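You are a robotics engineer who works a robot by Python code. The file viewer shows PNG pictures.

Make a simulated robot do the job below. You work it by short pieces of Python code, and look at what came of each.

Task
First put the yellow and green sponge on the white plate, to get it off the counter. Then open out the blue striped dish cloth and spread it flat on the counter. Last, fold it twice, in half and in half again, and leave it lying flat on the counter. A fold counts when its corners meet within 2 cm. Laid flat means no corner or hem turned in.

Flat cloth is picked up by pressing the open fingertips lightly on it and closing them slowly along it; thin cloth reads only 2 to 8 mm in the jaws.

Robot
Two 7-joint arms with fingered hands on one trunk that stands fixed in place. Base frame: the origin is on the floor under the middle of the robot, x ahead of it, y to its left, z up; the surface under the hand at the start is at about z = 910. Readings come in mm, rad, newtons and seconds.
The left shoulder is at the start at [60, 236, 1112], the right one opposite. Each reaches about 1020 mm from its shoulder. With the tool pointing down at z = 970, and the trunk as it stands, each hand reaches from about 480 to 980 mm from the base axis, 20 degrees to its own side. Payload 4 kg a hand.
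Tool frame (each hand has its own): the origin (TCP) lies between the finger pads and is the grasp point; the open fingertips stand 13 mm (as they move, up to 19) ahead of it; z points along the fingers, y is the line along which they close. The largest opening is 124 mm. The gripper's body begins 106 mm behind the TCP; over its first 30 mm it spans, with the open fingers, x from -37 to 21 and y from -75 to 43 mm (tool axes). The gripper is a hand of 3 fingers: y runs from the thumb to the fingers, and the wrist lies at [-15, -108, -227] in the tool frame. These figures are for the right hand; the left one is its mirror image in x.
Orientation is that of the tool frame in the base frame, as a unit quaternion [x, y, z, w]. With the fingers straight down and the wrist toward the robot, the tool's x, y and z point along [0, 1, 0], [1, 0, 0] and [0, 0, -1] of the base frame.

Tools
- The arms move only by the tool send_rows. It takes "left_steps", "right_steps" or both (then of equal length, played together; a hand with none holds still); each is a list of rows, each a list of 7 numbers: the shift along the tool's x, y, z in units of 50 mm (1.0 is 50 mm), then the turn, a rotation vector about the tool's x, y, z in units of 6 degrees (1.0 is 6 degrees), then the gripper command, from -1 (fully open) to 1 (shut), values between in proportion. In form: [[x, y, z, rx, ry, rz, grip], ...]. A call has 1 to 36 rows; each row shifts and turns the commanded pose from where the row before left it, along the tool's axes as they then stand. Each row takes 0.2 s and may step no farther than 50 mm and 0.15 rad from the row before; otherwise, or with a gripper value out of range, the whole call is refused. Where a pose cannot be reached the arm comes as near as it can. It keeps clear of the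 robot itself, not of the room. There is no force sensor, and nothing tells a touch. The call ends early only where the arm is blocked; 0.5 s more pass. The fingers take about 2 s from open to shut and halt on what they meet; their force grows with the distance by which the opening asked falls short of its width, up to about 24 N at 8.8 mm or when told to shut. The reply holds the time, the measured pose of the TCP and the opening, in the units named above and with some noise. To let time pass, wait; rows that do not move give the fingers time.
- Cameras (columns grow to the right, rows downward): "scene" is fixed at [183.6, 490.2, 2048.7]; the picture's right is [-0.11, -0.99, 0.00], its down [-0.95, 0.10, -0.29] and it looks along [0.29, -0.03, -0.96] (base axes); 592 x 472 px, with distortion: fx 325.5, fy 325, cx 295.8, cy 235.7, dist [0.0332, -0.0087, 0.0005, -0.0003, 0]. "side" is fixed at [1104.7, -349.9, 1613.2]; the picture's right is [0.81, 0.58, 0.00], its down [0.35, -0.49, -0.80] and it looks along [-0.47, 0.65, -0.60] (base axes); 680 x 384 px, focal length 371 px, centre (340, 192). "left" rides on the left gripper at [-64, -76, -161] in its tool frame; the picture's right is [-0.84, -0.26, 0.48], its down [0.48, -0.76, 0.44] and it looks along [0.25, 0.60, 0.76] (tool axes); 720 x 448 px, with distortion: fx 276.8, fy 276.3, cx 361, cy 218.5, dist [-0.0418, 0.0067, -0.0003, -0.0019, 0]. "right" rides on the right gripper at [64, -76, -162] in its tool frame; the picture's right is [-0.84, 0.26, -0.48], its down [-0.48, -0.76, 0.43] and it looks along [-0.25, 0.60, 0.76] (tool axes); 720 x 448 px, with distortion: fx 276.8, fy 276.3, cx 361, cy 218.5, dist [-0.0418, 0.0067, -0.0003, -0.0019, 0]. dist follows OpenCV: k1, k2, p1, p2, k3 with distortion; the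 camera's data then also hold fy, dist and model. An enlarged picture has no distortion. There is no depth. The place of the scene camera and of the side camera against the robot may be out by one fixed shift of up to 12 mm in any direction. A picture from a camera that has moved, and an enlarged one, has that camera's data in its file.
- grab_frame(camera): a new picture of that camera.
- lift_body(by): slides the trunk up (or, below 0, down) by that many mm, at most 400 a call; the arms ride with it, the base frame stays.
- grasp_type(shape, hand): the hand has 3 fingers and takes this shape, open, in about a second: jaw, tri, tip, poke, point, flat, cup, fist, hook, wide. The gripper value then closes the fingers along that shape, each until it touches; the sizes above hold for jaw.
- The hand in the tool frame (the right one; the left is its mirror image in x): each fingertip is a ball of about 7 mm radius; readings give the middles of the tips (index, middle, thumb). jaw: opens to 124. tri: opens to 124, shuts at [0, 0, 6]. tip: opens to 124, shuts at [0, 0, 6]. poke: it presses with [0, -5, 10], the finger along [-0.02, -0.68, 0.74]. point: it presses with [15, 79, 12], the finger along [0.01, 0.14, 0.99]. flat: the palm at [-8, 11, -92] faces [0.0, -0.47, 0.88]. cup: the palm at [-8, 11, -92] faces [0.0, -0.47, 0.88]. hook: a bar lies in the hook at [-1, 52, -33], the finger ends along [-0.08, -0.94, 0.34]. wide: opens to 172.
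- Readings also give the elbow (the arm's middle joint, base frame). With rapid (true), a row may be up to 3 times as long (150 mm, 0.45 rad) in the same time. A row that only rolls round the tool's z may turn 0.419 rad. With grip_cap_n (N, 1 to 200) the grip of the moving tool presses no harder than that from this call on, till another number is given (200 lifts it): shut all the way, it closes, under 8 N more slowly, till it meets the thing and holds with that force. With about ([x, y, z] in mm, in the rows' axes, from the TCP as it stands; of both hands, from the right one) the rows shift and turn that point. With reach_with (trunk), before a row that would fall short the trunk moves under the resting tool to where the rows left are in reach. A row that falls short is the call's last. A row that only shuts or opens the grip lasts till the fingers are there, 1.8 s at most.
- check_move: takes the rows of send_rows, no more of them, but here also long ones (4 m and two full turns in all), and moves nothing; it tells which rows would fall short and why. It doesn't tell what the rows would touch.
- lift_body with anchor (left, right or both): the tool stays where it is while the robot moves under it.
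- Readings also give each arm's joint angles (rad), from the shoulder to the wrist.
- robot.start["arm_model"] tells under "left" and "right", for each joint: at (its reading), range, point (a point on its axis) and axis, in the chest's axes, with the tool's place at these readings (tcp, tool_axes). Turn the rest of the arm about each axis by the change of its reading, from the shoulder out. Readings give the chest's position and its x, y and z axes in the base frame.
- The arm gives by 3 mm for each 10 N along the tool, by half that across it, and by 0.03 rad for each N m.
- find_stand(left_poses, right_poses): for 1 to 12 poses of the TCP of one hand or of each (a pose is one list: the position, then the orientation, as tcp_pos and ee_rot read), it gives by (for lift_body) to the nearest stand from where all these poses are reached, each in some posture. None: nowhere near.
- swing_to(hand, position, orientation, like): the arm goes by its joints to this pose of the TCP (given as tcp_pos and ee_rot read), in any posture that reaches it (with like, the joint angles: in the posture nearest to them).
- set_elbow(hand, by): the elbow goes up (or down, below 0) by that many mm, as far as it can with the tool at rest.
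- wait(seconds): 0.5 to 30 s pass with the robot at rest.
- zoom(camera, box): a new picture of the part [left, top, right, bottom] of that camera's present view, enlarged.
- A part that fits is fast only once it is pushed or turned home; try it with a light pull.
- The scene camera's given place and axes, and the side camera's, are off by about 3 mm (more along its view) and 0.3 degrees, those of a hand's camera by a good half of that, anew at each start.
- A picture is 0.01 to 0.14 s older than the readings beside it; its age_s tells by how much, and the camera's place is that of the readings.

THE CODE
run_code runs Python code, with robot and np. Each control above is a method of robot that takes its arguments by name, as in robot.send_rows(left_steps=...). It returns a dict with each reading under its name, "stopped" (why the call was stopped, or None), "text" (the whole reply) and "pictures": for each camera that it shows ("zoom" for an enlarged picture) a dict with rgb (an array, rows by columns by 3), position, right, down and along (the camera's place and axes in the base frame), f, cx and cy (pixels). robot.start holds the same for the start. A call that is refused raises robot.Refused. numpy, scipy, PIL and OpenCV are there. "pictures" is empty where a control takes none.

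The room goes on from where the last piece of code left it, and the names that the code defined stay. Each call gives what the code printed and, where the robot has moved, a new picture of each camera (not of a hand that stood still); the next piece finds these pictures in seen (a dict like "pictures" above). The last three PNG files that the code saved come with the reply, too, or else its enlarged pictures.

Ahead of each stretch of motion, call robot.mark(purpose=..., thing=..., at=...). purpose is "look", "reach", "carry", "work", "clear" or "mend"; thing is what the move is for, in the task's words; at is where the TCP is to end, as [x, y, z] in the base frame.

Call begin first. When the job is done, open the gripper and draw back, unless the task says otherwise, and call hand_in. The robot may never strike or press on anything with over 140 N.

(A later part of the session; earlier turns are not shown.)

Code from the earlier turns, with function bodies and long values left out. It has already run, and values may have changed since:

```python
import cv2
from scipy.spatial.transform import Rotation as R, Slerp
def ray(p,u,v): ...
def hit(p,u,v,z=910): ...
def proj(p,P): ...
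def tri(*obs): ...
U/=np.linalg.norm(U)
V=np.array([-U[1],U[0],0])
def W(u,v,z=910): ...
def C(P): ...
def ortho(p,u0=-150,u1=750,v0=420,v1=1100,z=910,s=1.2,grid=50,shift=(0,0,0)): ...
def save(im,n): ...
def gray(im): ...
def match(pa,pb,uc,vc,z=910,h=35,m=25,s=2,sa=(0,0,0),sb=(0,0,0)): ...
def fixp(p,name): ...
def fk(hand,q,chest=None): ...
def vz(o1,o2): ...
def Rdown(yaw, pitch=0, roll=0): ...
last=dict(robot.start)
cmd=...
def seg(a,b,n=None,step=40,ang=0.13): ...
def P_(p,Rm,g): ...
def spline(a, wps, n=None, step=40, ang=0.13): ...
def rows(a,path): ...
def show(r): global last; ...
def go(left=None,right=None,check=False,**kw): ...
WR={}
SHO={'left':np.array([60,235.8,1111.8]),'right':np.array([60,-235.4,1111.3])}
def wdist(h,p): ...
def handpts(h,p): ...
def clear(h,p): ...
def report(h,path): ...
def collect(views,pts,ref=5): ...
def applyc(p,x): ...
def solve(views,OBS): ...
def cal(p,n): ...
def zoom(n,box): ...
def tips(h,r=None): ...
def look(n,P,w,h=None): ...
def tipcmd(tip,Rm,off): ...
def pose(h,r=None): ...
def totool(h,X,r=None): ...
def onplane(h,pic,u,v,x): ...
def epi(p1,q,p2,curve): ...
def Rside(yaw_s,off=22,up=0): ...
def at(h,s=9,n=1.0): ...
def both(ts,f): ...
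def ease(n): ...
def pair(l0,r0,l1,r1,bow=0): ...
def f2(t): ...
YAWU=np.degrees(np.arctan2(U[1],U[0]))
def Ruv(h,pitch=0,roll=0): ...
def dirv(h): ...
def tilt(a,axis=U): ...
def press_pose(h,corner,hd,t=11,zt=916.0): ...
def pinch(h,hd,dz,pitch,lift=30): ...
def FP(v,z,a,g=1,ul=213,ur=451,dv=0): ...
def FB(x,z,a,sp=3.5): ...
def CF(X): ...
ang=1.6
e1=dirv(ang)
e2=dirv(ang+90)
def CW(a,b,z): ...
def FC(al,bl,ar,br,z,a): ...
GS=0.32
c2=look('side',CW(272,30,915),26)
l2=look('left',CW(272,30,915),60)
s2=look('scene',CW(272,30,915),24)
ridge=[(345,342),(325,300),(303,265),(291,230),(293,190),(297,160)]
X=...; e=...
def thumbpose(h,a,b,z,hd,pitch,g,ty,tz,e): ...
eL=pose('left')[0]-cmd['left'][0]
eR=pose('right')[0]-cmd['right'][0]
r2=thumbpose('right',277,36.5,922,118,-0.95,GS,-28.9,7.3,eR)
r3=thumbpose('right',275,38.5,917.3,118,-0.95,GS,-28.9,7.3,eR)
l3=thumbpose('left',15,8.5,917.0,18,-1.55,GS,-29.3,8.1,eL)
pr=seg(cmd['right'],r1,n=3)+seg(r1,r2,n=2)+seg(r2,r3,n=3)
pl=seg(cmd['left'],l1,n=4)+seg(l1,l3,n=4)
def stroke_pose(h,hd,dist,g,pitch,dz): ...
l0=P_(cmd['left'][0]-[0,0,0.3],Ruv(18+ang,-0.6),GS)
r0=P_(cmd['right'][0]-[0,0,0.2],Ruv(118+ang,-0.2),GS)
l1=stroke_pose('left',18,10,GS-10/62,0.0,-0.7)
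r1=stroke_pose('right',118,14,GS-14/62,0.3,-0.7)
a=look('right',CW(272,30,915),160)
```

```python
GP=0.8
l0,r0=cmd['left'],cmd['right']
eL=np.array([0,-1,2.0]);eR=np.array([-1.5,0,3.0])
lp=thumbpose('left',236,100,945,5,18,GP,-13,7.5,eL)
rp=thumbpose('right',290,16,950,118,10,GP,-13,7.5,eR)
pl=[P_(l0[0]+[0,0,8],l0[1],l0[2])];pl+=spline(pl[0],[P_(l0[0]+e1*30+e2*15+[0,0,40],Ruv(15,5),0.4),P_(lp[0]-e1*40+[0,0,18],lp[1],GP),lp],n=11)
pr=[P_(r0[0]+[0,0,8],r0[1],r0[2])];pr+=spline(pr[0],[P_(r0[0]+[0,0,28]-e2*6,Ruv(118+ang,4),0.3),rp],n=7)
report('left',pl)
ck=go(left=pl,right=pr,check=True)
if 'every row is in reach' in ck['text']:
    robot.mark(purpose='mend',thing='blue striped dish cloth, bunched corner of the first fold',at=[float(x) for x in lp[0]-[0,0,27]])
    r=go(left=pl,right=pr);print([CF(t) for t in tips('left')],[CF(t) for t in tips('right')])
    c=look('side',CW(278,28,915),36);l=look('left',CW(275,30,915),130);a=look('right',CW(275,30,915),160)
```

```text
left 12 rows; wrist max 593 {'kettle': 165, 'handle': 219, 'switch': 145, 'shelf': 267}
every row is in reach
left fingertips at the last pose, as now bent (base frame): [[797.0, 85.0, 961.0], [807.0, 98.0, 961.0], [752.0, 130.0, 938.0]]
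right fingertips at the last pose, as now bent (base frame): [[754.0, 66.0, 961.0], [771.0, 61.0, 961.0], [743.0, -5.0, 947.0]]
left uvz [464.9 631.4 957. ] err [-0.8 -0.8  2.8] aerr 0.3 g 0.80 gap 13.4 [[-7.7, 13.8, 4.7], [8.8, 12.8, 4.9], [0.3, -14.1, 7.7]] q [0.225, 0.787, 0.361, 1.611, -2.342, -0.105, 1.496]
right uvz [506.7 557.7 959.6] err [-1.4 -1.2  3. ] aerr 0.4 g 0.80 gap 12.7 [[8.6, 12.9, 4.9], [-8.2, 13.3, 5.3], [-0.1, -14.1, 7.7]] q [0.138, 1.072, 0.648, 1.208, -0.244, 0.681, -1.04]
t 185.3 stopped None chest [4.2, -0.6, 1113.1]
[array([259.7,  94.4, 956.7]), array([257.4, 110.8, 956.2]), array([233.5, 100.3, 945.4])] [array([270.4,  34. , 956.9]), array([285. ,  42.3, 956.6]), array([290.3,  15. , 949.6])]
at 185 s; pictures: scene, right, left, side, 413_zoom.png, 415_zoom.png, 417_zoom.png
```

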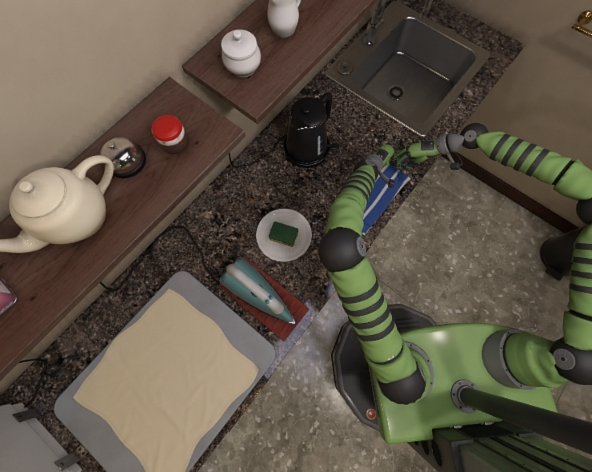

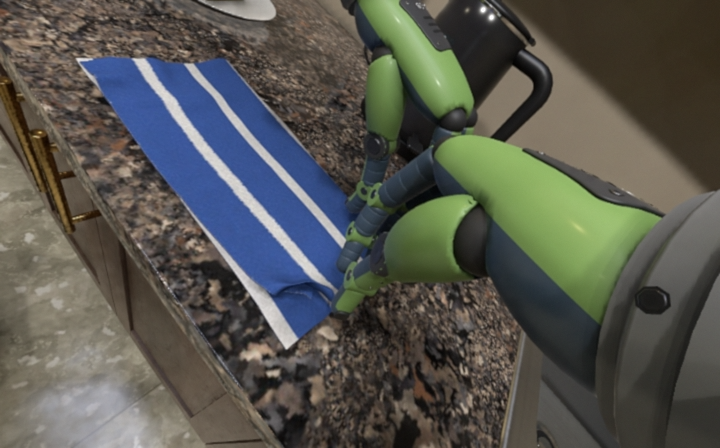

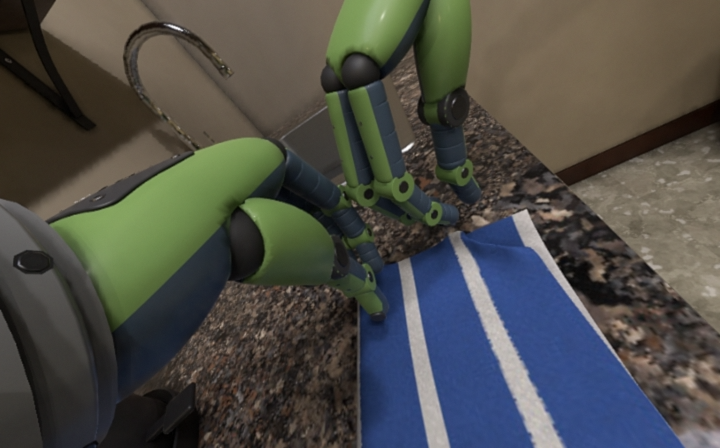

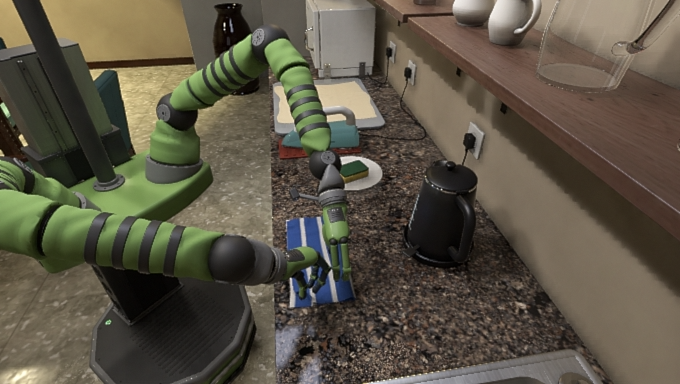

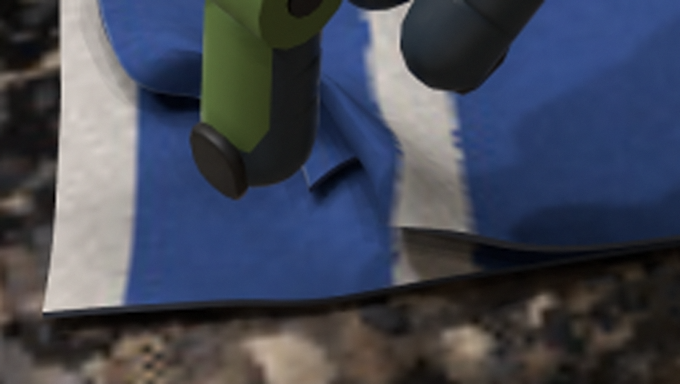

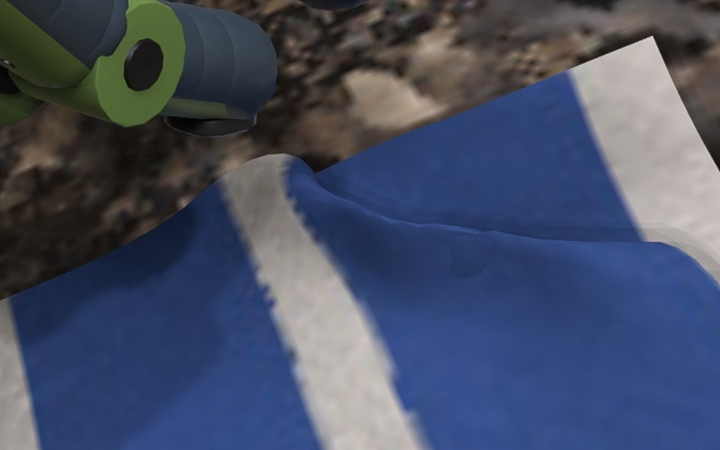

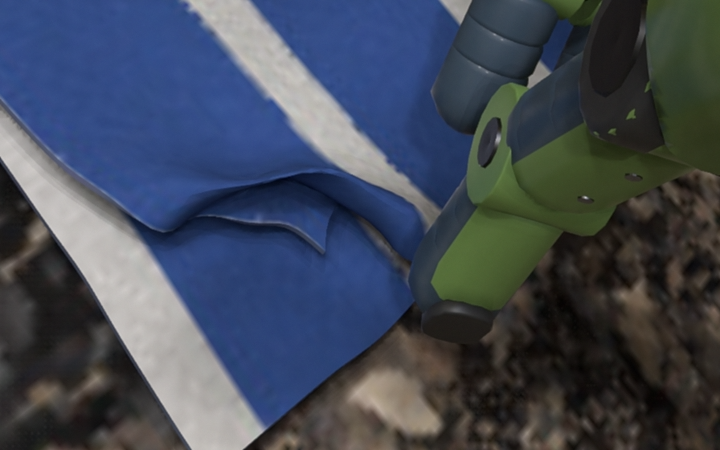

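```python
TIP,e=tri((a,324,253),(c,308,190));print('tip',CF(TIP),e)
X,e=tri((a,335,207),(c,355,158));print('right hem under ridge',CF(X),e)
BRc,e=tri((l,652,37),(c,43,311));print('bottom corner',CF(BRc),e)
for q in [(165,231),(200,192),(250,182),(300,170),(345,175),(400,198)]:
    X,e,_=epi(a,q,l,[(655,243),(560,241),(490,231),(400,222),(350,203),(315,175),(290,155)]);print('ridge',CF(X),e)
for q in [(200,215),(250,222),(290,228)]: print('flap hem',CF(hit(a,*q,915)))
```

```text
tip [273.6  22.7 912.2] [0.7, 0.7]
right hem under ridge [268.9  30.1 911.9] [0.4, 0.4]
bottom corner [287.2 -15.2 913.3] [0.2, 0.2]
ridge [254.5   0.4 915.5] [0.0, 0.0]
ridge [253.5   6.4 921. ] [0.0, 0.0]
ridge [257.3  13.4 922.7] [0.0, 0.0]
ridge [261.   20.7 925. ] [0.0, 0.0]
ridge [266.5  26.6 925.2] [0.0, 0.0]
ridge [275.7  31.5 926.2] [0.0, 0.0]
flap hem [255.8   7.1 915. ]
flap hem [261.9  13.2 915. ]
flap hem [267.   18.3 915. ]
at 185 s; pictures: none, as the robot has not moved
```

```python
def ecur(h): return pose(h)[0]-cmd[h][0]
def toff(h): return np.array(last[h+'_fingertips'][2])
def tp(h,a,b,z,hd,pitch,g,off,e):
    Rm=Ruv(hd+ang,pitch);return P_(CW(a,b,z)-Rm@np.array(off)-e,Rm,g)
eL,eR=ecur('left'),ecur('right')
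lp=tp('left',240,108,916.3,5,18,GP,toff('left'),eL)
OR=[0,-21.5,7.9];G2=0.55
r1=tp('right',284,18,926,135,15,G2,OR,eR);r2=tp('right',266.5,25,924,135,15,G2,OR,eR);r3=tp('right',266,25.5,917.3,135,15,G2,OR,eR)
pl=spline(cmd['left'],[P_(lp[0]+[0,0,10],lp[1],GP),lp],n=6)
pr=spline(cmd['right'],[r1],n=5)+[r1]+seg(r1,r2,n=4)+[r2]+seg(r2,r3,n=3)
ck=go(left=pl,right=pr,check=True)
if 'every row is in reach' in ck['text']:
    r=go(left=pl,right=pr);print([CF(t) for t in tips('left')],[CF(t) for t in tips('right')])
    c=look('side',CW(272,24,915),36);l=look('left',CW(272,24,915),130);a=look('right',CW(270,24,915),160)
```

```text
every row is in reach
left fingertips at the last pose, as now bent (base frame): [[792.0, 98.0, 926.0], [803.0, 111.0, 926.0], [778.0, 119.0, 915.0]]
right fingertips at the last pose, as now bent (base frame): [[730.0, 75.0, 929.0], [747.0, 75.0, 929.0], [739.0, 49.0, 919.0]]
left uvz [471.5 639.2 928.6] err [-0.4 -0.9  3.5] aerr 0.3 g 0.80 gap 11.6 [[-7.7, 13.8, 4.7], [8.8, 12.8, 4.9], [0.0, -12.5, 7.7]] q [0.264, 0.855, 0.398, 1.573, -2.339, -0.084, 1.44]
right uvz [476.1 568.8 932.5] err [-0.1 -1.9  5. ] aerr 0.2 g 0.55 gap 27.4 [[8.6, 20.4, 4.7], [-8.2, 21.1, 5.4], [0.3, -22.6, 8.8]] q [0.162, 1.251, 0.784, 1.042, -0.225, 0.913, -1.339]
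t 188.7 stopped None chest [3.9, -0.6, 1113.1]
[array([266.5, 102.1, 928.4]), array([264.2, 118.4, 927.9]), array([241.9, 107.8, 917.4])] [array([233.1,  46.8, 933.3]), array([244.4,  59.2, 932.8]), array([267.5,  24. , 918.1])]
at 189 s; pictures: scene, right, left, side, 422_zoom.png, 424_zoom.png, 426_zoom.png
```

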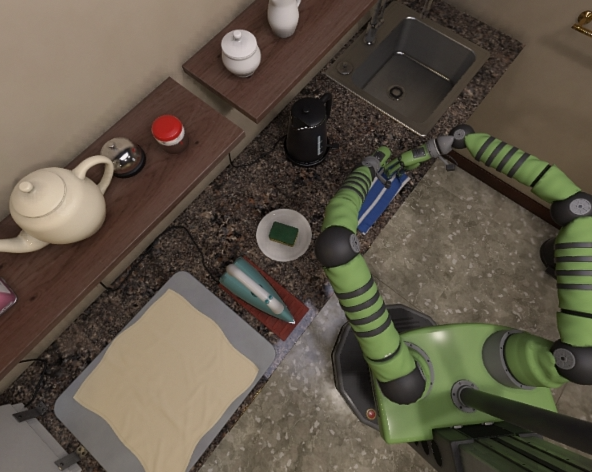

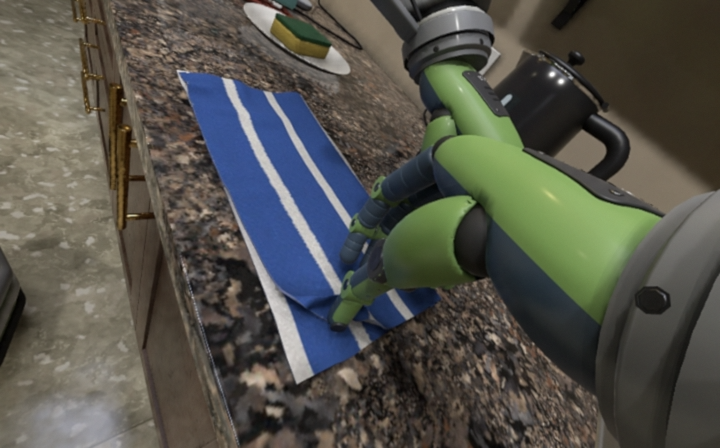

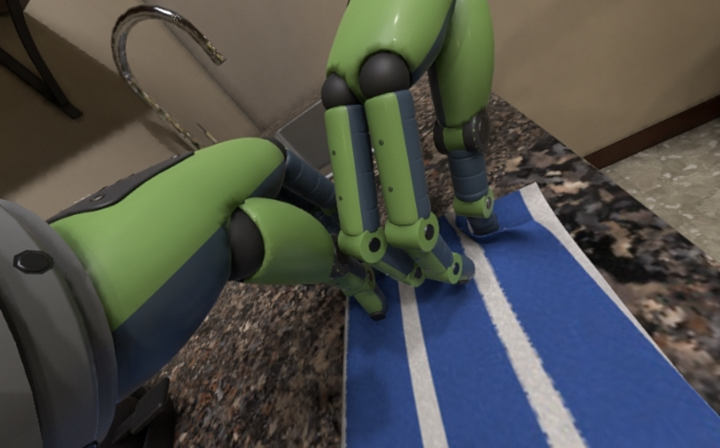

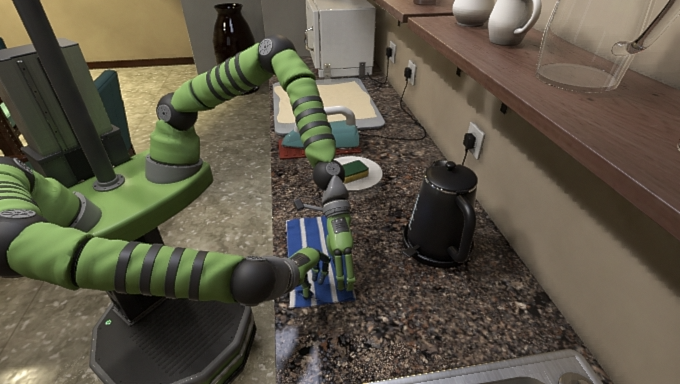

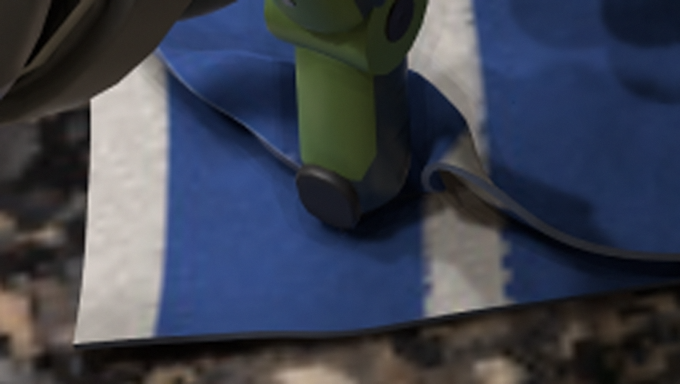

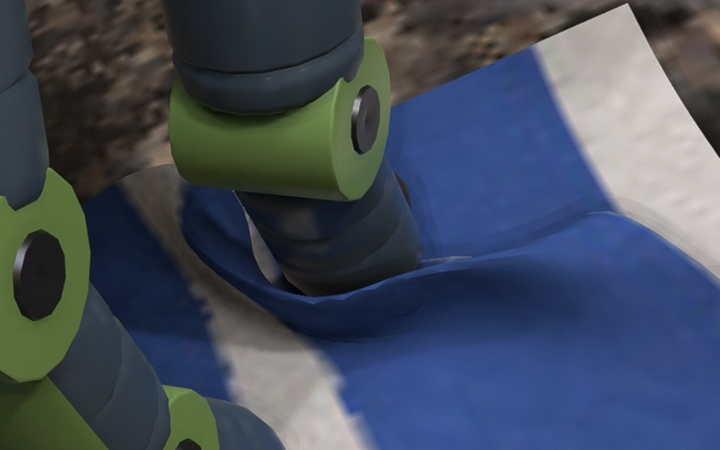

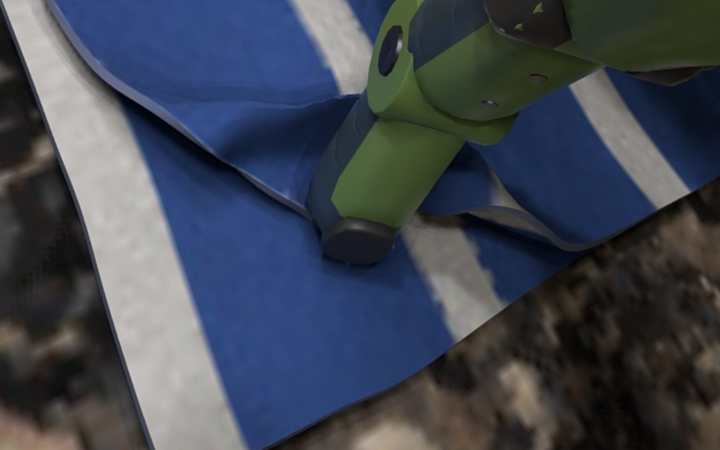

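```python
l0,r0=cmd['left'],cmd['right']
l1=P_(l0[0]-[0,0,1.8],l0[1],l0[2]);r1=P_(r0[0]+[0,0,0.4],r0[1],r0[2]);r2=P_(r1[0]+13.5*e1-32*e2,r0[1],r0[2])
r=go(left=[l1],right=[r1,r1]+spline(r1,[r2],n=8));print([CF(t) for t in tips('left')],[CF(t) for t in tips('right')])
c=look('side',CW(275,10,915),50);l=look('left',CW(275,10,915),170);a=look('right',CW(275,10,915),220)
```

```text
left uvz [471.2 639.3 928.4] err [-0.7 -0.8  5.1] aerr 0.3 g 0.80 gap 11.4 [[-7.7, 13.8, 4.7], [8.8, 12.8, 4.9], [0.0, -12.5, 7.7]] q [0.26, 0.857, 0.393, 1.571, -2.337, -0.086, 1.44]
right uvz [487.7 535.5 932.8] err [-3.  -3.6  4.9] aerr 0.1 g 0.55 gap 27.4 [[8.6, 20.4, 4.7], [-8.2, 21.1, 5.4], [0.3, -22.6, 8.8]] q [0.241, 1.199, 0.794, 1.15, -0.216, 0.892, -1.361]
t 191.4 stopped None chest [3.3, 0.0, 1112.8]
[array([266.2, 102.2, 928.1]), array([264. , 118.6, 927.7]), array([241.5, 107.9, 917.2])] [array([243.7,  13.1, 933.6]), array([255. ,  25.6, 933.1]), array([278.2,  -9.6, 918.4])]
at 192 s; pictures: scene, right, side, 430_zoom.png, 432_zoom.png, 434_zoom.png
```

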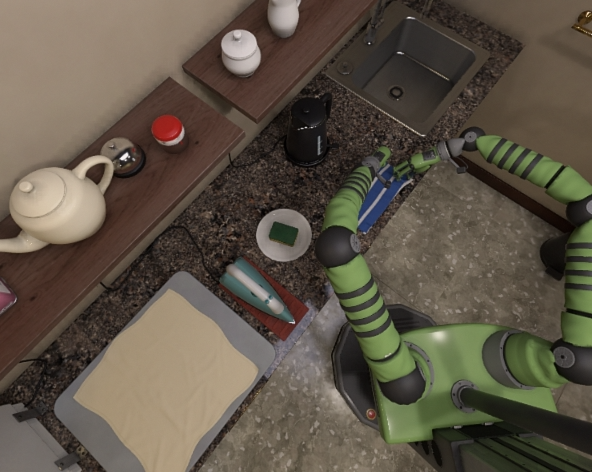

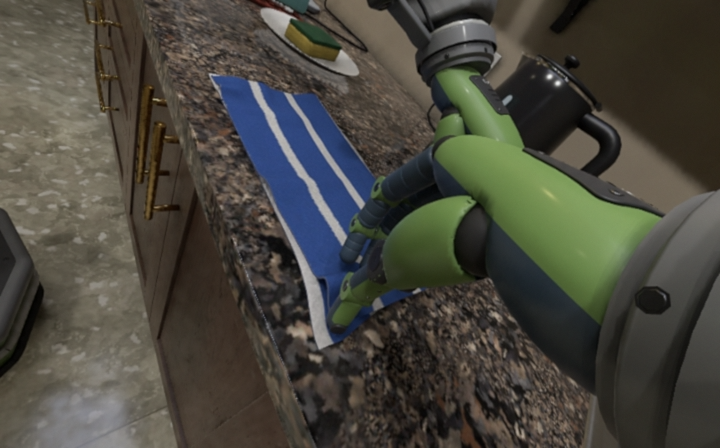

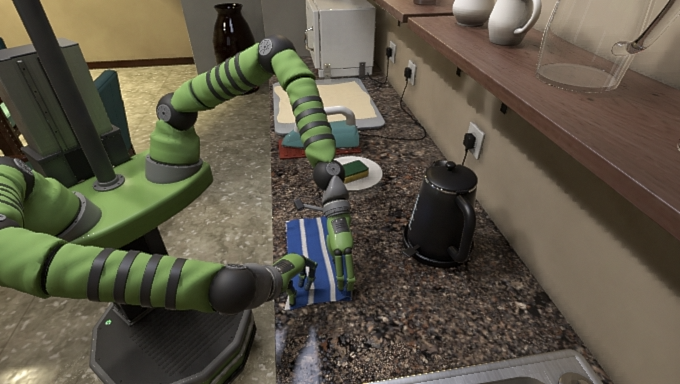

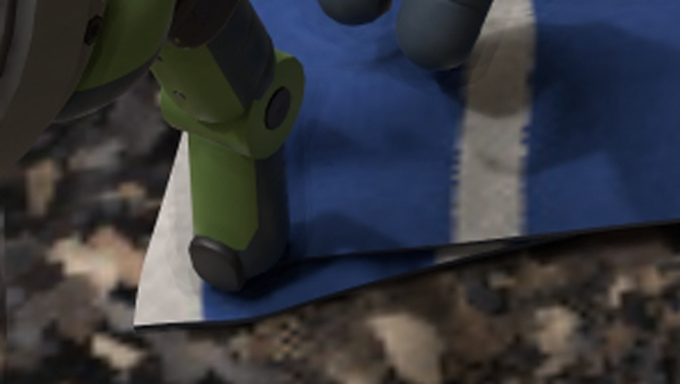

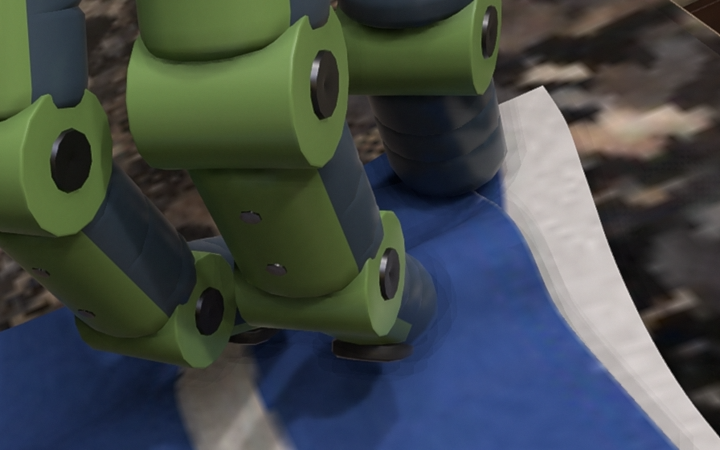

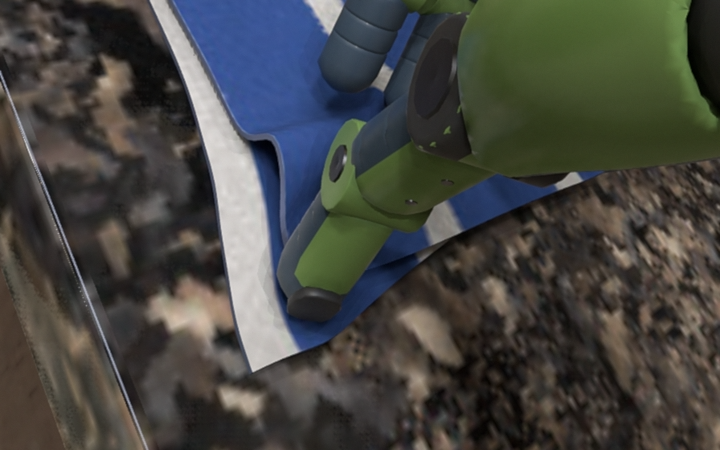

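```python
BRc,e=tri((l,543,86),(c,134,326),(a,253,372));print('bottom corner',CF(BRc),e)
print('top right hem',[CF(hit(c,*q,913)) for q in [(290,262),(400,249),(520,237)]],CF(hit(a,365,270,913)))
print('bottom right hem',[CF(hit(c,*q,911.3)) for q in [(250,322),(350,290),(450,265),(600,230)]])
print('top front hem',[CF(hit(a,*q,z)) for q,z in [((285,240),914),((240,135),913),((170,0),913)]],'bottom',[CF(hit(a,*q,911.3)) for q in [(225,270),(208,150),(152,0)]])
X,e=tri((a,275,138),(l,520,232));print('ruck',CF(X),e)
sc=look('scene',CW(150,60,912),130,110);c3=look('side',CW(150,60,912),150,120)
save(ortho(c3,180,560,460,720,912,2.2,50),'o1.png');save(ortho(sc,180,560,460,720,912,2.2,50),'o2.png')
```

```text
bottom corner [290.2 -26.1 911.1] [0.3, 0.7, 0.5]
top right hem [array([283.7,   0.5, 913. ]), array([284.5,  18.4, 913. ]), array([285.7,  38.1, 913. ])] [283.6   6.2 913. ]
bottom right hem [array([292.8,  -6.9, 911.3]), array([289.7,   9.6, 911.3]), array([287.8,  26.2, 911.3]), array([285.5,  51.3, 911.3])]
top front hem [array([271.2,  -9.1, 914. ]), array([246.4,  -6.2, 913. ]), array([209.7,  -6.1, 913. ])] bottom [array([271.3, -22.8, 911.3]), array([246.9, -14. , 911.3]), array([207.9,  -9.3, 911.3])]
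ruck [253.3  -5.8 923.1] [0.5, 0.5]
at 192 s; pictures: o1.png, o2.png
```

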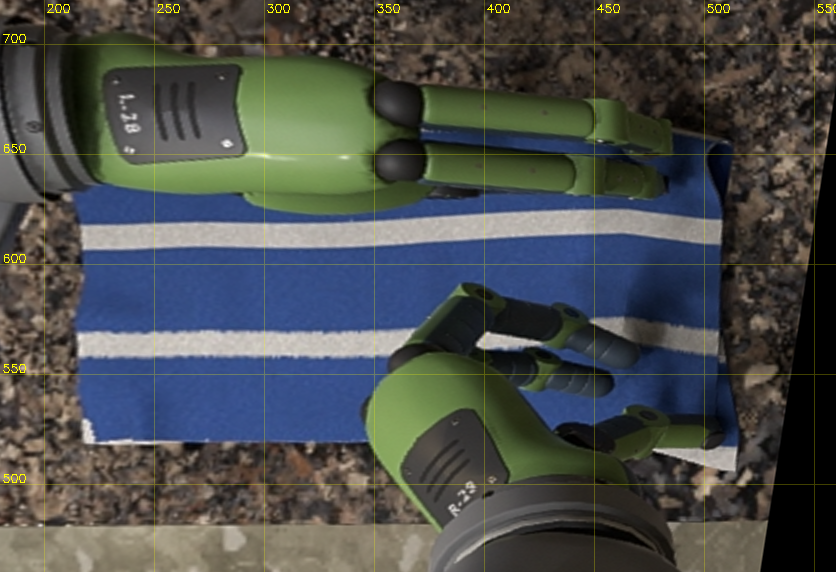

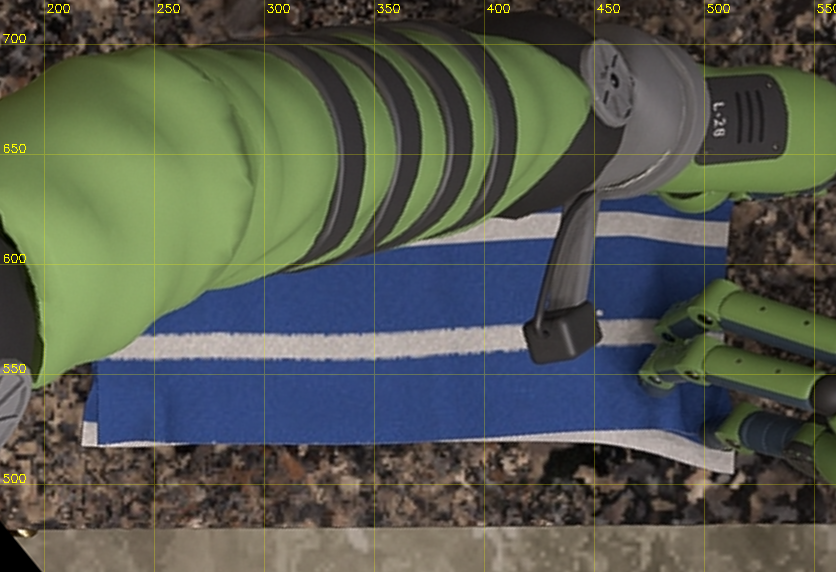

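```python
l0,r0=cmd['left'],cmd['right'];eL=ecur('left');eL[2]=2.8
lp=tp('left',150,4,915.0,20,15,GP,toff('left'),eL)
pl=[P_(l0[0]+[0,0,7],l0[1],GP)];pl+=spline(pl[0],[P_(l0[0]-e1*30+[0,0,25],l0[1],GP),P_(lp[0]+[0,0,22]+e2*15,lp[1],GP),P_(lp[0]+[0,0,8],lp[1],GP)],n=8);pl+=seg(pl[-1],lp,n=3)+[lp]
r1=P_(r0[0]+[0,0,0.6],r0[1],r0[2]);r2=P_(r1[0]+13*e1+1*e2,r0[1],r0[2])
pr=[r0]*(len(pl)-1)+[r1]+seg(r1,r2,n=5)
ck=go(left=pl,right=pr,check=True)
if 'every row is in reach' in ck['text']:
    r=go(left=pl,right=pr);print([CF(t) for t in tips('left')],[CF(t) for t in tips('right')])
    c=look('side',CW(275,10,915),50);l=look('left',CW(275,0,915),150);a=look('right',CW(275,0,915),220)
```

```text
every row is in reach
left fingertips at the last pose, as now bent (base frame): [[659.0, 90.0, 922.0], [666.0, 106.0, 922.0], [640.0, 107.0, 914.0]]
right fingertips at the last pose, as now bent (base frame): [[728.0, 41.0, 932.0], [745.0, 42.0, 932.0], [737.0, 0.0, 918.0]]
left uvz [384.8 536.  929.6] err [ 1.6 -0.3  6.7] aerr 0.5 g 0.80 gap 11.0 [[-7.7, 13.8, 4.7], [8.8, 12.8, 4.9], [0.0, -12.5, 7.7]] q [0.524, 0.766, 0.794, 2.108, -2.457, 0.553, 1.679]
right uvz [500.9 538.5 931.9] err [-2.7 -1.9  3.4] aerr 0.3 g 0.55 gap 27.5 [[8.6, 20.4, 4.7], [-8.2, 21.1, 5.4], [0.3, -22.6, 8.8]] q [0.236, 1.213, 0.794, 1.098, -0.216, 0.929, -1.372]
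t 195.9 stopped None chest [2.1, 0.2, 1111.9]
[array([178.1,   5.5, 928.6]), array([171.6,  20.7, 928.3]), array([152.3,   4.5, 918.9])] [array([257. ,  15.8, 932.7]), array([268.4,  28.3, 932.2]), array([291.4,  -7. , 917.5])]
at 196 s; pictures: scene, right, left, side, 443_zoom.png, 445_zoom.png, 447_zoom.png
```

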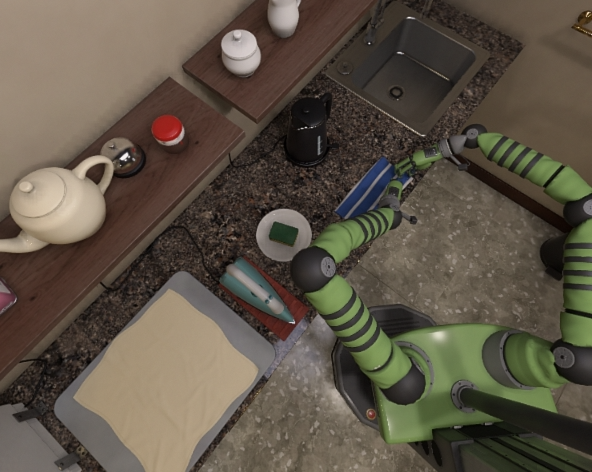

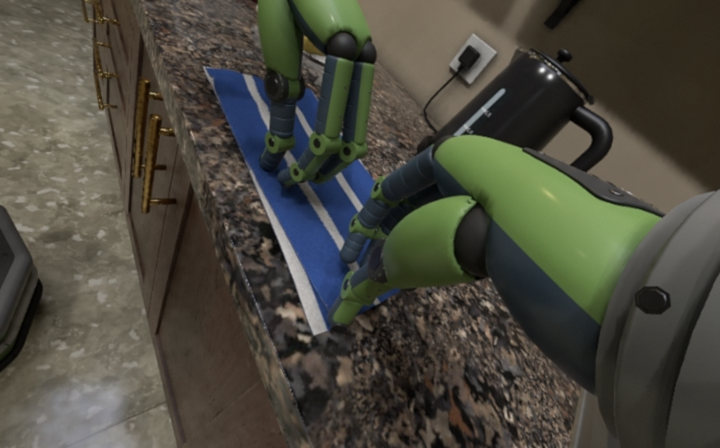

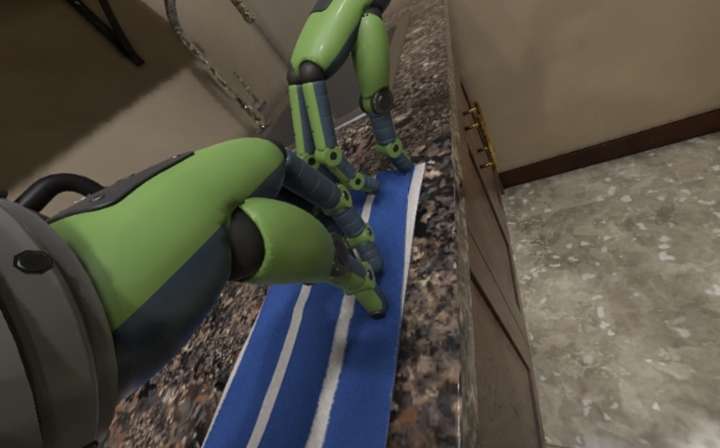

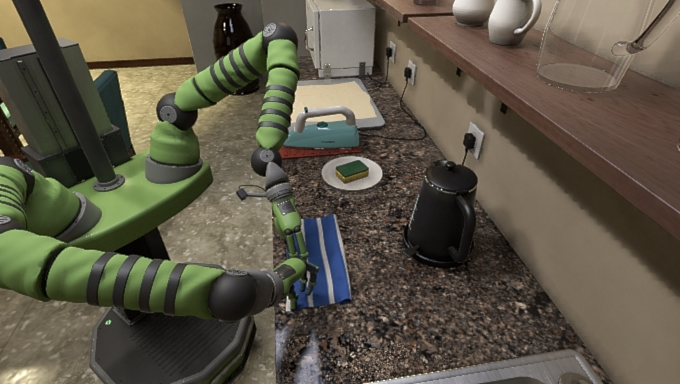

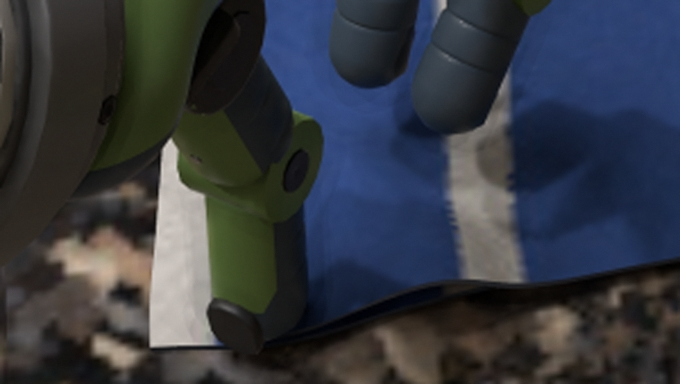

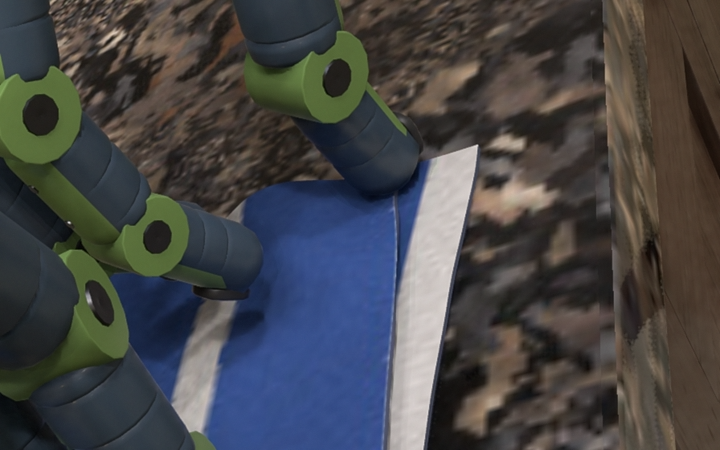

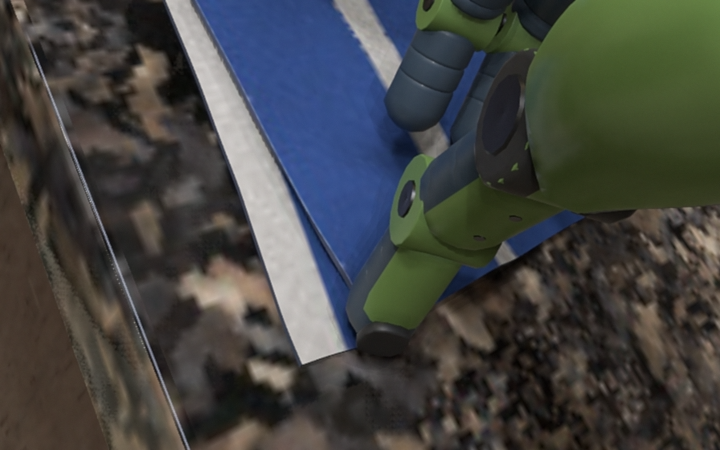

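```python
HD=31;G0=0.58
def pinchpose(h,a,b,z,hd,pitch,roll,g=G0,e=np.zeros(3)):
    Rm=Ruv(hd+ang,pitch,roll);return P_(CW(a,b,z)-Rm@np.array([0,-21,8.0])-e,Rm,g)
for ro in (3,-3): print(ro,'left lean',(Ruv(-HD+ang,-3,ro)@[0,0,-1.])@e2)
l0,r0=cmd['left'],cmd['right']
hl=pinchpose('left',3,124,960,-HD,-3,-3);hr=pinchpose('right',9,4,960,HD,-3,3)
pl=[P_(l0[0]+[0,0,8],l0[1],l0[2])];pl+=spline(pl[0],[P_(l0[0]-e1*25+e2*25+[0,0,45],Ruv(10,10),G0),hl],n=12)
pr=[P_(r0[0]+[0,0,8],r0[1],r0[2])];pr+=spline(pr[0],[P_(r0[0]-e1*10+[0,0,45],Ruv(125,12),G0),P_(CW(150,0,990),Ruv(75,0),G0),hr],n=18)
ck=go(left=pl,right=pr,check=True)
# pinch, lift, turn, lay
al=pinchpose('left',3,124,918,-HD,-3,-3);ar=pinchpose('right',9,4,918,HD,-3,3)
cl=P_(al[0]+dirv(-HD+ang)*13,al[1],1);cr=P_(ar[0]+dirv(HD+ang)*13,ar[1],1)
mid=(cl[0]+cr[0])/2;print('mid',C(mid),np.linalg.norm(cl[0]-cr[0]))
def rigid(m,yaw,tl,pair_=None,m0=None):
    a,b=pair_ or (cl,cr);m0=(a[0]+b[0])/2
    Q=R.from_euler('z',yaw,degrees=True).as_matrix();Tm=R.from_rotvec(Q@(-e2)*np.radians(tl)).as_matrix()@Q
    return P_(m+Tm@(a[0]-m0),Tm@a[1],a[2]),P_(m+Tm@(b[0]-m0),Tm@b[1],b[2])
w=[(al,ar),(cl,cr),rigid(mid+[0,0,130],0,6),rigid(W(270,560,1205),30,12),rigid(W(330,455,1200),88.4,15),rigid(W(330,448,1150),88.4,15),rigid(W(330,710,1045),88.4,22),rigid(W(330,630,1010),88.4,10),rigid(W(330,555,930),88.4,0)]
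print([round(wdist('right',x[1])) for x in w],[round(wdist('left',x[0])) for x in w])
pl2=pl+[pl[-1]]*(len(pr)-len(pl))
ck=go(left=pl2+[x[0] for x in w],right=pr+[x[1] for x in w],check=True);print(len(pr))
```

```text
3 left lean -0.07177873958976728
-3 left lean 0.01794260109508875
every row is in reach
left fingertips at the last pose, as now bent (base frame): [[618.0, 260.0, 963.0], [634.0, 265.0, 962.0], [619.0, 288.0, 962.0]]
right fingertips at the last pose, as now bent (base frame): [[578.0, 204.0, 964.0], [576.0, 187.0, 963.0], [536.0, 205.0, 962.0]]
mid [257.2 588.7 924.9] 85.50491188482431
[590, 596, 618, 609, 591, 562, 735, 699, 658] [583, 584, 593, 546, 465, 433, 503, 475, 441]
left hand would fall short: row 24, 25, 26 (row 24: the arm would meet the robot's body; short by 35.0 mm and 0.244 rad; another posture of the arm reaches the last pose; with reach_with the robot looks for a place from which the rows are in reach)
left fingertips at the last pose, as now bent (base frame): [[608.0, 177.0, 926.0], [604.0, 194.0, 925.0], [581.0, 179.0, 924.0]]
right fingertips at the last pose, as now bent (base frame): [[654.0, 147.0, 927.0], [670.0, 144.0, 926.0], [651.0, 105.0, 926.0]]
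19
at 196 s; pictures: scene, side
```

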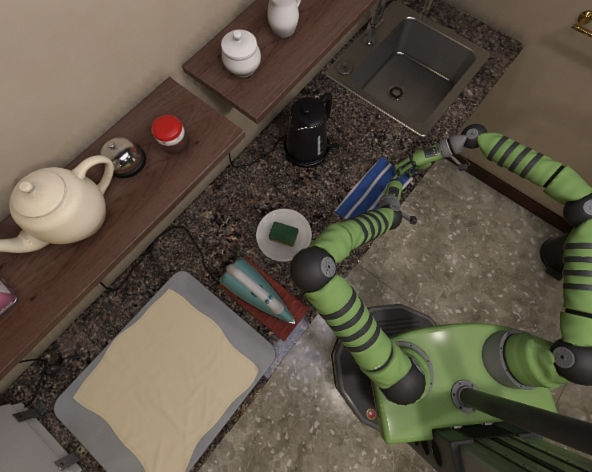

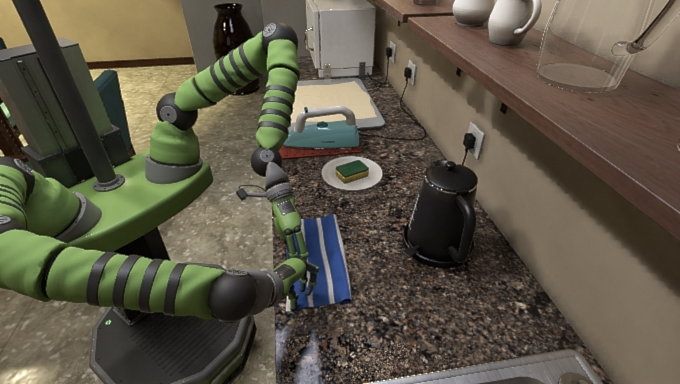

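```python
import inspect
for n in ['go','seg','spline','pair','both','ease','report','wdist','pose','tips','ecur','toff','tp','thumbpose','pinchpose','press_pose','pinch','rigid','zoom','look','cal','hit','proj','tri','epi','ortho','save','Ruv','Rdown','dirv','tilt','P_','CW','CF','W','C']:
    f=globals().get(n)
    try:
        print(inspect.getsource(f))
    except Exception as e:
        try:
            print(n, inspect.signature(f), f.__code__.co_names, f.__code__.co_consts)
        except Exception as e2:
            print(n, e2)
```

```text
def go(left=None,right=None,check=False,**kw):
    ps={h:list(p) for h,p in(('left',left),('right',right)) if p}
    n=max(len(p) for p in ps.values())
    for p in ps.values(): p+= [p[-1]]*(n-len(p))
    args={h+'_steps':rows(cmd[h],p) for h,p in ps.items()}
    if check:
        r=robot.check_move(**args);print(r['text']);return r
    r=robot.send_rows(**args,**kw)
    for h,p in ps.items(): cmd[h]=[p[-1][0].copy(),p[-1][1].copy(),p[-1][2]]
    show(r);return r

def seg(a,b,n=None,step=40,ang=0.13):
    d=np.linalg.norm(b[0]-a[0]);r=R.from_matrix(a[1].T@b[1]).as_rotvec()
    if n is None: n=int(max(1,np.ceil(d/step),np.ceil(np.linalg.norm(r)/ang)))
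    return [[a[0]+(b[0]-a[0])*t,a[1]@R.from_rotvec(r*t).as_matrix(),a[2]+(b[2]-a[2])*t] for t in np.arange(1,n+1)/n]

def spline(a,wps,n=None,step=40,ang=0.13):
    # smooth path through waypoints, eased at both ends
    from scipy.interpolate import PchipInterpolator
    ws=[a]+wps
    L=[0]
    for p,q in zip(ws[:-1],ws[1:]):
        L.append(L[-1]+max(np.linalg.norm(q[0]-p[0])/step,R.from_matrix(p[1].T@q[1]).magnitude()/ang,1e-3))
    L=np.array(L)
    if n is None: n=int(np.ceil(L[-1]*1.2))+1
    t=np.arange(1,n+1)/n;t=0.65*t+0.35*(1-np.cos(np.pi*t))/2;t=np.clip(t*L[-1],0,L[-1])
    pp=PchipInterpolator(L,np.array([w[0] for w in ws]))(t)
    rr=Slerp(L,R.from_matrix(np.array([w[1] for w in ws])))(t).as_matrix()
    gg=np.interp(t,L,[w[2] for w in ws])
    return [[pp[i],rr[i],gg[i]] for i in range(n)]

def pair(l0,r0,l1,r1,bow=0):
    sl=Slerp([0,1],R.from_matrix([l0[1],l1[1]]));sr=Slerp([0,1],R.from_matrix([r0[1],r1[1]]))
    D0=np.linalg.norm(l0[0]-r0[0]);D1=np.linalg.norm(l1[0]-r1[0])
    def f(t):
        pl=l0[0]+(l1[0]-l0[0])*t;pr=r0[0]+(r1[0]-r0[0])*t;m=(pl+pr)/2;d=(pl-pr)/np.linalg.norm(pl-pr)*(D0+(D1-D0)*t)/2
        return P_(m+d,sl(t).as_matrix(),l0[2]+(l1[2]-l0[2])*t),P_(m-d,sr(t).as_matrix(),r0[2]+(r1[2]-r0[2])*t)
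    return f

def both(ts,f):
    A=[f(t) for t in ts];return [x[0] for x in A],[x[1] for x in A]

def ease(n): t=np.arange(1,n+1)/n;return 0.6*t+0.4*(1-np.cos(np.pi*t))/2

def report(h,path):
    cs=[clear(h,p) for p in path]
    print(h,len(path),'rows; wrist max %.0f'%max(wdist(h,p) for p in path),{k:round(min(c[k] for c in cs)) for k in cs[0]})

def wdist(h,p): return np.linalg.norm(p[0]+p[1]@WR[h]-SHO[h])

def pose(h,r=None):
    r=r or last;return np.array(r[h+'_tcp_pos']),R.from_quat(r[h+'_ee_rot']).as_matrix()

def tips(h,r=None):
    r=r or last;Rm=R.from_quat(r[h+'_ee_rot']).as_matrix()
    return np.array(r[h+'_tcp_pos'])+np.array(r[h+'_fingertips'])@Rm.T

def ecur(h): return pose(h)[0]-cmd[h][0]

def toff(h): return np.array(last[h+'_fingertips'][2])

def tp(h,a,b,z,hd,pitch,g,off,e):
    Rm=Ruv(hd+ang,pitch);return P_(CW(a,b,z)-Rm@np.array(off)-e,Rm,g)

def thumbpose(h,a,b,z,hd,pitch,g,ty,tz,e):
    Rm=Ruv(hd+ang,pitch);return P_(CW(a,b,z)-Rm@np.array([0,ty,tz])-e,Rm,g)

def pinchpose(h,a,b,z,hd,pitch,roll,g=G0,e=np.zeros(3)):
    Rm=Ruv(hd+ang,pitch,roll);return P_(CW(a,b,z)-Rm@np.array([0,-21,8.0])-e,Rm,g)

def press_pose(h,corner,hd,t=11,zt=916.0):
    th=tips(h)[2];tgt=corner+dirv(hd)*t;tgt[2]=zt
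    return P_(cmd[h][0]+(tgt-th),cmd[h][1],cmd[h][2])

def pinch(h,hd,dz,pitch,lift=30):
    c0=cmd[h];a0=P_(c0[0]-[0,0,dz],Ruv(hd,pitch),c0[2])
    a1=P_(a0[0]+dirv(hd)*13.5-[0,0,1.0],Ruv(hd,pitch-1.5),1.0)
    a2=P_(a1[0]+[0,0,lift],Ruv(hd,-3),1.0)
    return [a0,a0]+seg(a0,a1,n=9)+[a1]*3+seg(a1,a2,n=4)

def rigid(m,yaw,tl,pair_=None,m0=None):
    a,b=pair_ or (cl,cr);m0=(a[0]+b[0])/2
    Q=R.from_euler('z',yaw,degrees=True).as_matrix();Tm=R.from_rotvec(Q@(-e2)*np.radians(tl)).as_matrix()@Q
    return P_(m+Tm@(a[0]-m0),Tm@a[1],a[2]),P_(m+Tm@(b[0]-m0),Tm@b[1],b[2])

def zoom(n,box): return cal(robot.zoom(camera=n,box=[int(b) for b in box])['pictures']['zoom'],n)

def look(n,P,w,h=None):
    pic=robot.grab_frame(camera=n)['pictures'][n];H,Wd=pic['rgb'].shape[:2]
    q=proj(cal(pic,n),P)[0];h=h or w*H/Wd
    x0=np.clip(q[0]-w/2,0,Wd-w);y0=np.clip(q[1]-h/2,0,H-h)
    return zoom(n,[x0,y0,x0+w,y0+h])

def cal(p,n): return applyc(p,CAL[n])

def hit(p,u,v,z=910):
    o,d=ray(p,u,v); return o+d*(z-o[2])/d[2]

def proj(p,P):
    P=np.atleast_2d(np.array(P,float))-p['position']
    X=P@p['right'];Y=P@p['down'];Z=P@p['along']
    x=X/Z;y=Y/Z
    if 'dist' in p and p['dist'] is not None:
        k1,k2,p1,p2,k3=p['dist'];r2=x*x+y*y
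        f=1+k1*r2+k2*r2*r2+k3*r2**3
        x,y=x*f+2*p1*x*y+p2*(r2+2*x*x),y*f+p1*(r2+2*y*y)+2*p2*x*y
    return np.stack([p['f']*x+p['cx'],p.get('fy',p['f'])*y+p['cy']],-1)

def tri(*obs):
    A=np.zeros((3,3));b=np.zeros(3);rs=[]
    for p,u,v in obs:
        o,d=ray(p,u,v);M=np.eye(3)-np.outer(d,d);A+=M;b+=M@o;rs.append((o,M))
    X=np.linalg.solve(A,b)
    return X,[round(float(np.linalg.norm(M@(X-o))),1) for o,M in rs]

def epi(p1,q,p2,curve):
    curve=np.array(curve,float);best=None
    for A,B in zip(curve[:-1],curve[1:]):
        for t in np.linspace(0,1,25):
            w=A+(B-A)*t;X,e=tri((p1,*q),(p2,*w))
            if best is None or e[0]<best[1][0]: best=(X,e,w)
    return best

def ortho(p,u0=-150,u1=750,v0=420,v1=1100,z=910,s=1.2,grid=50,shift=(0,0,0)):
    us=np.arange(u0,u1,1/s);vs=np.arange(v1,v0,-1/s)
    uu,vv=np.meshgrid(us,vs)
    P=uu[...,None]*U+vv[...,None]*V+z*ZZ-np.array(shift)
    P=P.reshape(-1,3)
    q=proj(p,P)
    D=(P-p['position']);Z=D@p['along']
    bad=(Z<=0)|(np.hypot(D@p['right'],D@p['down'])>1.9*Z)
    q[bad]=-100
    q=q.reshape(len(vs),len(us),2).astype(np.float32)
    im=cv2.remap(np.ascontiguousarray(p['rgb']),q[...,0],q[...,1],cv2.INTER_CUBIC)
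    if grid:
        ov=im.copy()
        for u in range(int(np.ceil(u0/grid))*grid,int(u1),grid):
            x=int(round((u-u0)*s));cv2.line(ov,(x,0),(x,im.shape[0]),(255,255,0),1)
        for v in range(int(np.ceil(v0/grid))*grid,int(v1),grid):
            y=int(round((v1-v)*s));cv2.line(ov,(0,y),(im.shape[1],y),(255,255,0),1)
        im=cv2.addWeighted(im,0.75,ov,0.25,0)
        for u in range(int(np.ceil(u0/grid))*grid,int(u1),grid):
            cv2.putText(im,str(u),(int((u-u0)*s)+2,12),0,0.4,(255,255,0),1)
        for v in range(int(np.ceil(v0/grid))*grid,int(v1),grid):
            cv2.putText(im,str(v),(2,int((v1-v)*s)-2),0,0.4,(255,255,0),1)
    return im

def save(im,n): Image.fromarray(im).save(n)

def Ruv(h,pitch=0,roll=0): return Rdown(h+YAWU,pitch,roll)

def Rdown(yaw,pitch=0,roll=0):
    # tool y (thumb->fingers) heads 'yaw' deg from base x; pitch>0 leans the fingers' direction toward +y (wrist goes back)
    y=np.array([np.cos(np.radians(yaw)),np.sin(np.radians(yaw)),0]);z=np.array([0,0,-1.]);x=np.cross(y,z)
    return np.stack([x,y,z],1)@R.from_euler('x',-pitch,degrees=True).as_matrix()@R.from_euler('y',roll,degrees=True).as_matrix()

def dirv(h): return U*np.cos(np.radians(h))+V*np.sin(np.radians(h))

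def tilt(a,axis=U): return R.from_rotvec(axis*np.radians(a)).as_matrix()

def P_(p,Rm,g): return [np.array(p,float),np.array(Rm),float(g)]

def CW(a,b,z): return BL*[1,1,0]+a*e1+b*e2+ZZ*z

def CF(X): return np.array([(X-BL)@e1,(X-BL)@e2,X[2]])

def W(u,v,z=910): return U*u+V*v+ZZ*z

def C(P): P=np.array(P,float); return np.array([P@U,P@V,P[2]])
at 196 s; pictures: none, as the robot has not moved
```

```python
print(WR,SHO,YAWU,G0,U,V,e1,e2)
print(last['text'])
ps=cal(robot.grab_frame(camera='scene')['pictures']['scene'],'scene')
pd=cal(robot.grab_frame(camera='side')['pictures']['side'],'side')
save(cv2.resize(ps['rgb'],None,fx=2,fy=2,interpolation=cv2.INTER_CUBIC),'a.png')
save(cv2.resize(pd['rgb'],None,fx=2,fy=2,interpolation=cv2.INTER_CUBIC),'b.png')
import json
print(json.dumps(robot.start['arm_model'],default=lambda x:np.array(x).tolist())[:4000])
```

```text
{'left': array([  15.2, -107.7, -226.7]), 'right': array([ -15.1, -107.6, -226.6])} {'left': array([  60. ,  235.8, 1111.8]), 'right': array([  60. , -235.4, 1111.3])} -45.405196777394714 0.58 [ 0.7 -0.7  0. ] [0.7 0.7 0. ] [ 0.7 -0.7  0. ] [0.7 0.7 0. ]
time: 195.9
left_tcp_pos: [651.9, 102.3, 929.6]
left_ee_rot: [0.831, 0.54, 0.075, 0.108]
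left_finger_gap: 11.0
left_shape: jaw
left_fingertips: [[-7.7, 13.8, 4.7], [8.8, 12.8, 4.9], [0.0, -12.5, 7.7]]
left_joint angles: [0.524, 0.766, 0.794, 2.108, -2.457, 0.553, 1.679]
left_elbow: [331.6, 442.8, 1321.4]
right_tcp_pos: [735.1, 21.4, 931.9]
right_ee_rot: [-0.008, 0.991, 0.132, -0.001]
right_finger_gap: 27.5
right_shape: jaw
right_fingertips: [[8.6, 20.4, 4.7], [-8.2, 21.1, 5.4], [0.3, -22.6, 8.8]]
right_joint angles: [0.236, 1.213, 0.794, 1.098, -0.216, 0.929, -1.372]
right_elbow: [438.3, -330.3, 1195.8]
left joints allow a turn about the tool's z of: [5.76, -4.014]
right joints allow a turn about the tool's z of: [3.491, -0.698]
trunk travel left (down, up): [-475.0, 115.0]
chest position: [2.1, 0.2, 1111.9]
chest axes: [[1.0, 0.0, -0.0021], [0.0, 1.0, -0.0004], [0.0021, 0.0004, 1.0]]
{"left": {"at": [0.23597, -0.14975, -0.24679, 1.82474, 0.01187, 0.74072, -0.61837], "range": [[-2.25147, 2.25147], [-1.46608, 2.05949], [-2.56563, 2.56563], [0.03491, 2.56563], [-2.86234, 2.86234], [-2.00713, 2.00713], [-3.00197, 3.00197]], "point": [[58.6, 175.5, -161.1], [58.4, 234.4, 0.6], [40.9, 270.8, 112.9], [34.5, 374.7, 373.9], [142.7, 437.6, 379.0], [365.9, 536.4, 314.3], [408.2, 536.4, 258.5]], "axis": [[-0.0013, 0.3419, 0.9398], [-0.2333, 0.9137, -0.3327], [0.1465, -0.3052, -0.941], [-0.4611, 0.8205, -0.3379], [-0.8839, -0.3912, 0.2563], [-0.462, 0.8155, -0.3487], [-0.6034, -0.0008, 0.7975]], "slides": [false, false, false, false, false, false, false], "tcp": [474.0, 521.5, 87.8], "tool_axes": [[0.0004, 1.0, 0.0013], [1.0, -0.0004, 0.002], [0.002, 0.0013, -1.0]]}, "right": {"at": [-0.80704, 0.56566, -0.35256, 1.51198, -0.60022, 0.74578, 0.80512], "range": [[-2.25147, 2.25147], [-1.46608, 2.05949], [-2.56563, 2.56563], [0.03491, 2.56563], [-2.86234, 2.86234], [-2.00713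, 2.00713], [-3.00197, 3.00197]], "point": [[58.6, -177.6, -161.5], [58.4, -236.8, 0.1], [102.5, -228.1, 110.6], [236.6, -188.7, 354.4], [346.5, -128.7, 355.8], [553.1, -5.1, 279.6], [595.4, -5.0, 223.8]], "axis": [[0.0013, 0.3439, -0.939], [-0.7226, 0.6494, 0.2368], [0.3693, 0.0731, 0.9264], [-0.4764, 0.8708, 0.1212], [0.8183, 0.4895, -0.3014], [-0.5749, 0.6936, -0.4341], [0.6034, 0.001, -0.7974]], "slides": [false, false, false, false, false, false, false], "tcp": [661.2, 10.3, 53.2], "tool_axes": [[0.0, 1.0, 0.0013], [1.0, 0.0, 0.002], [0.002, 0.0013, -1.0]]}}
at 196 s; pictures: a.png, b.png
```

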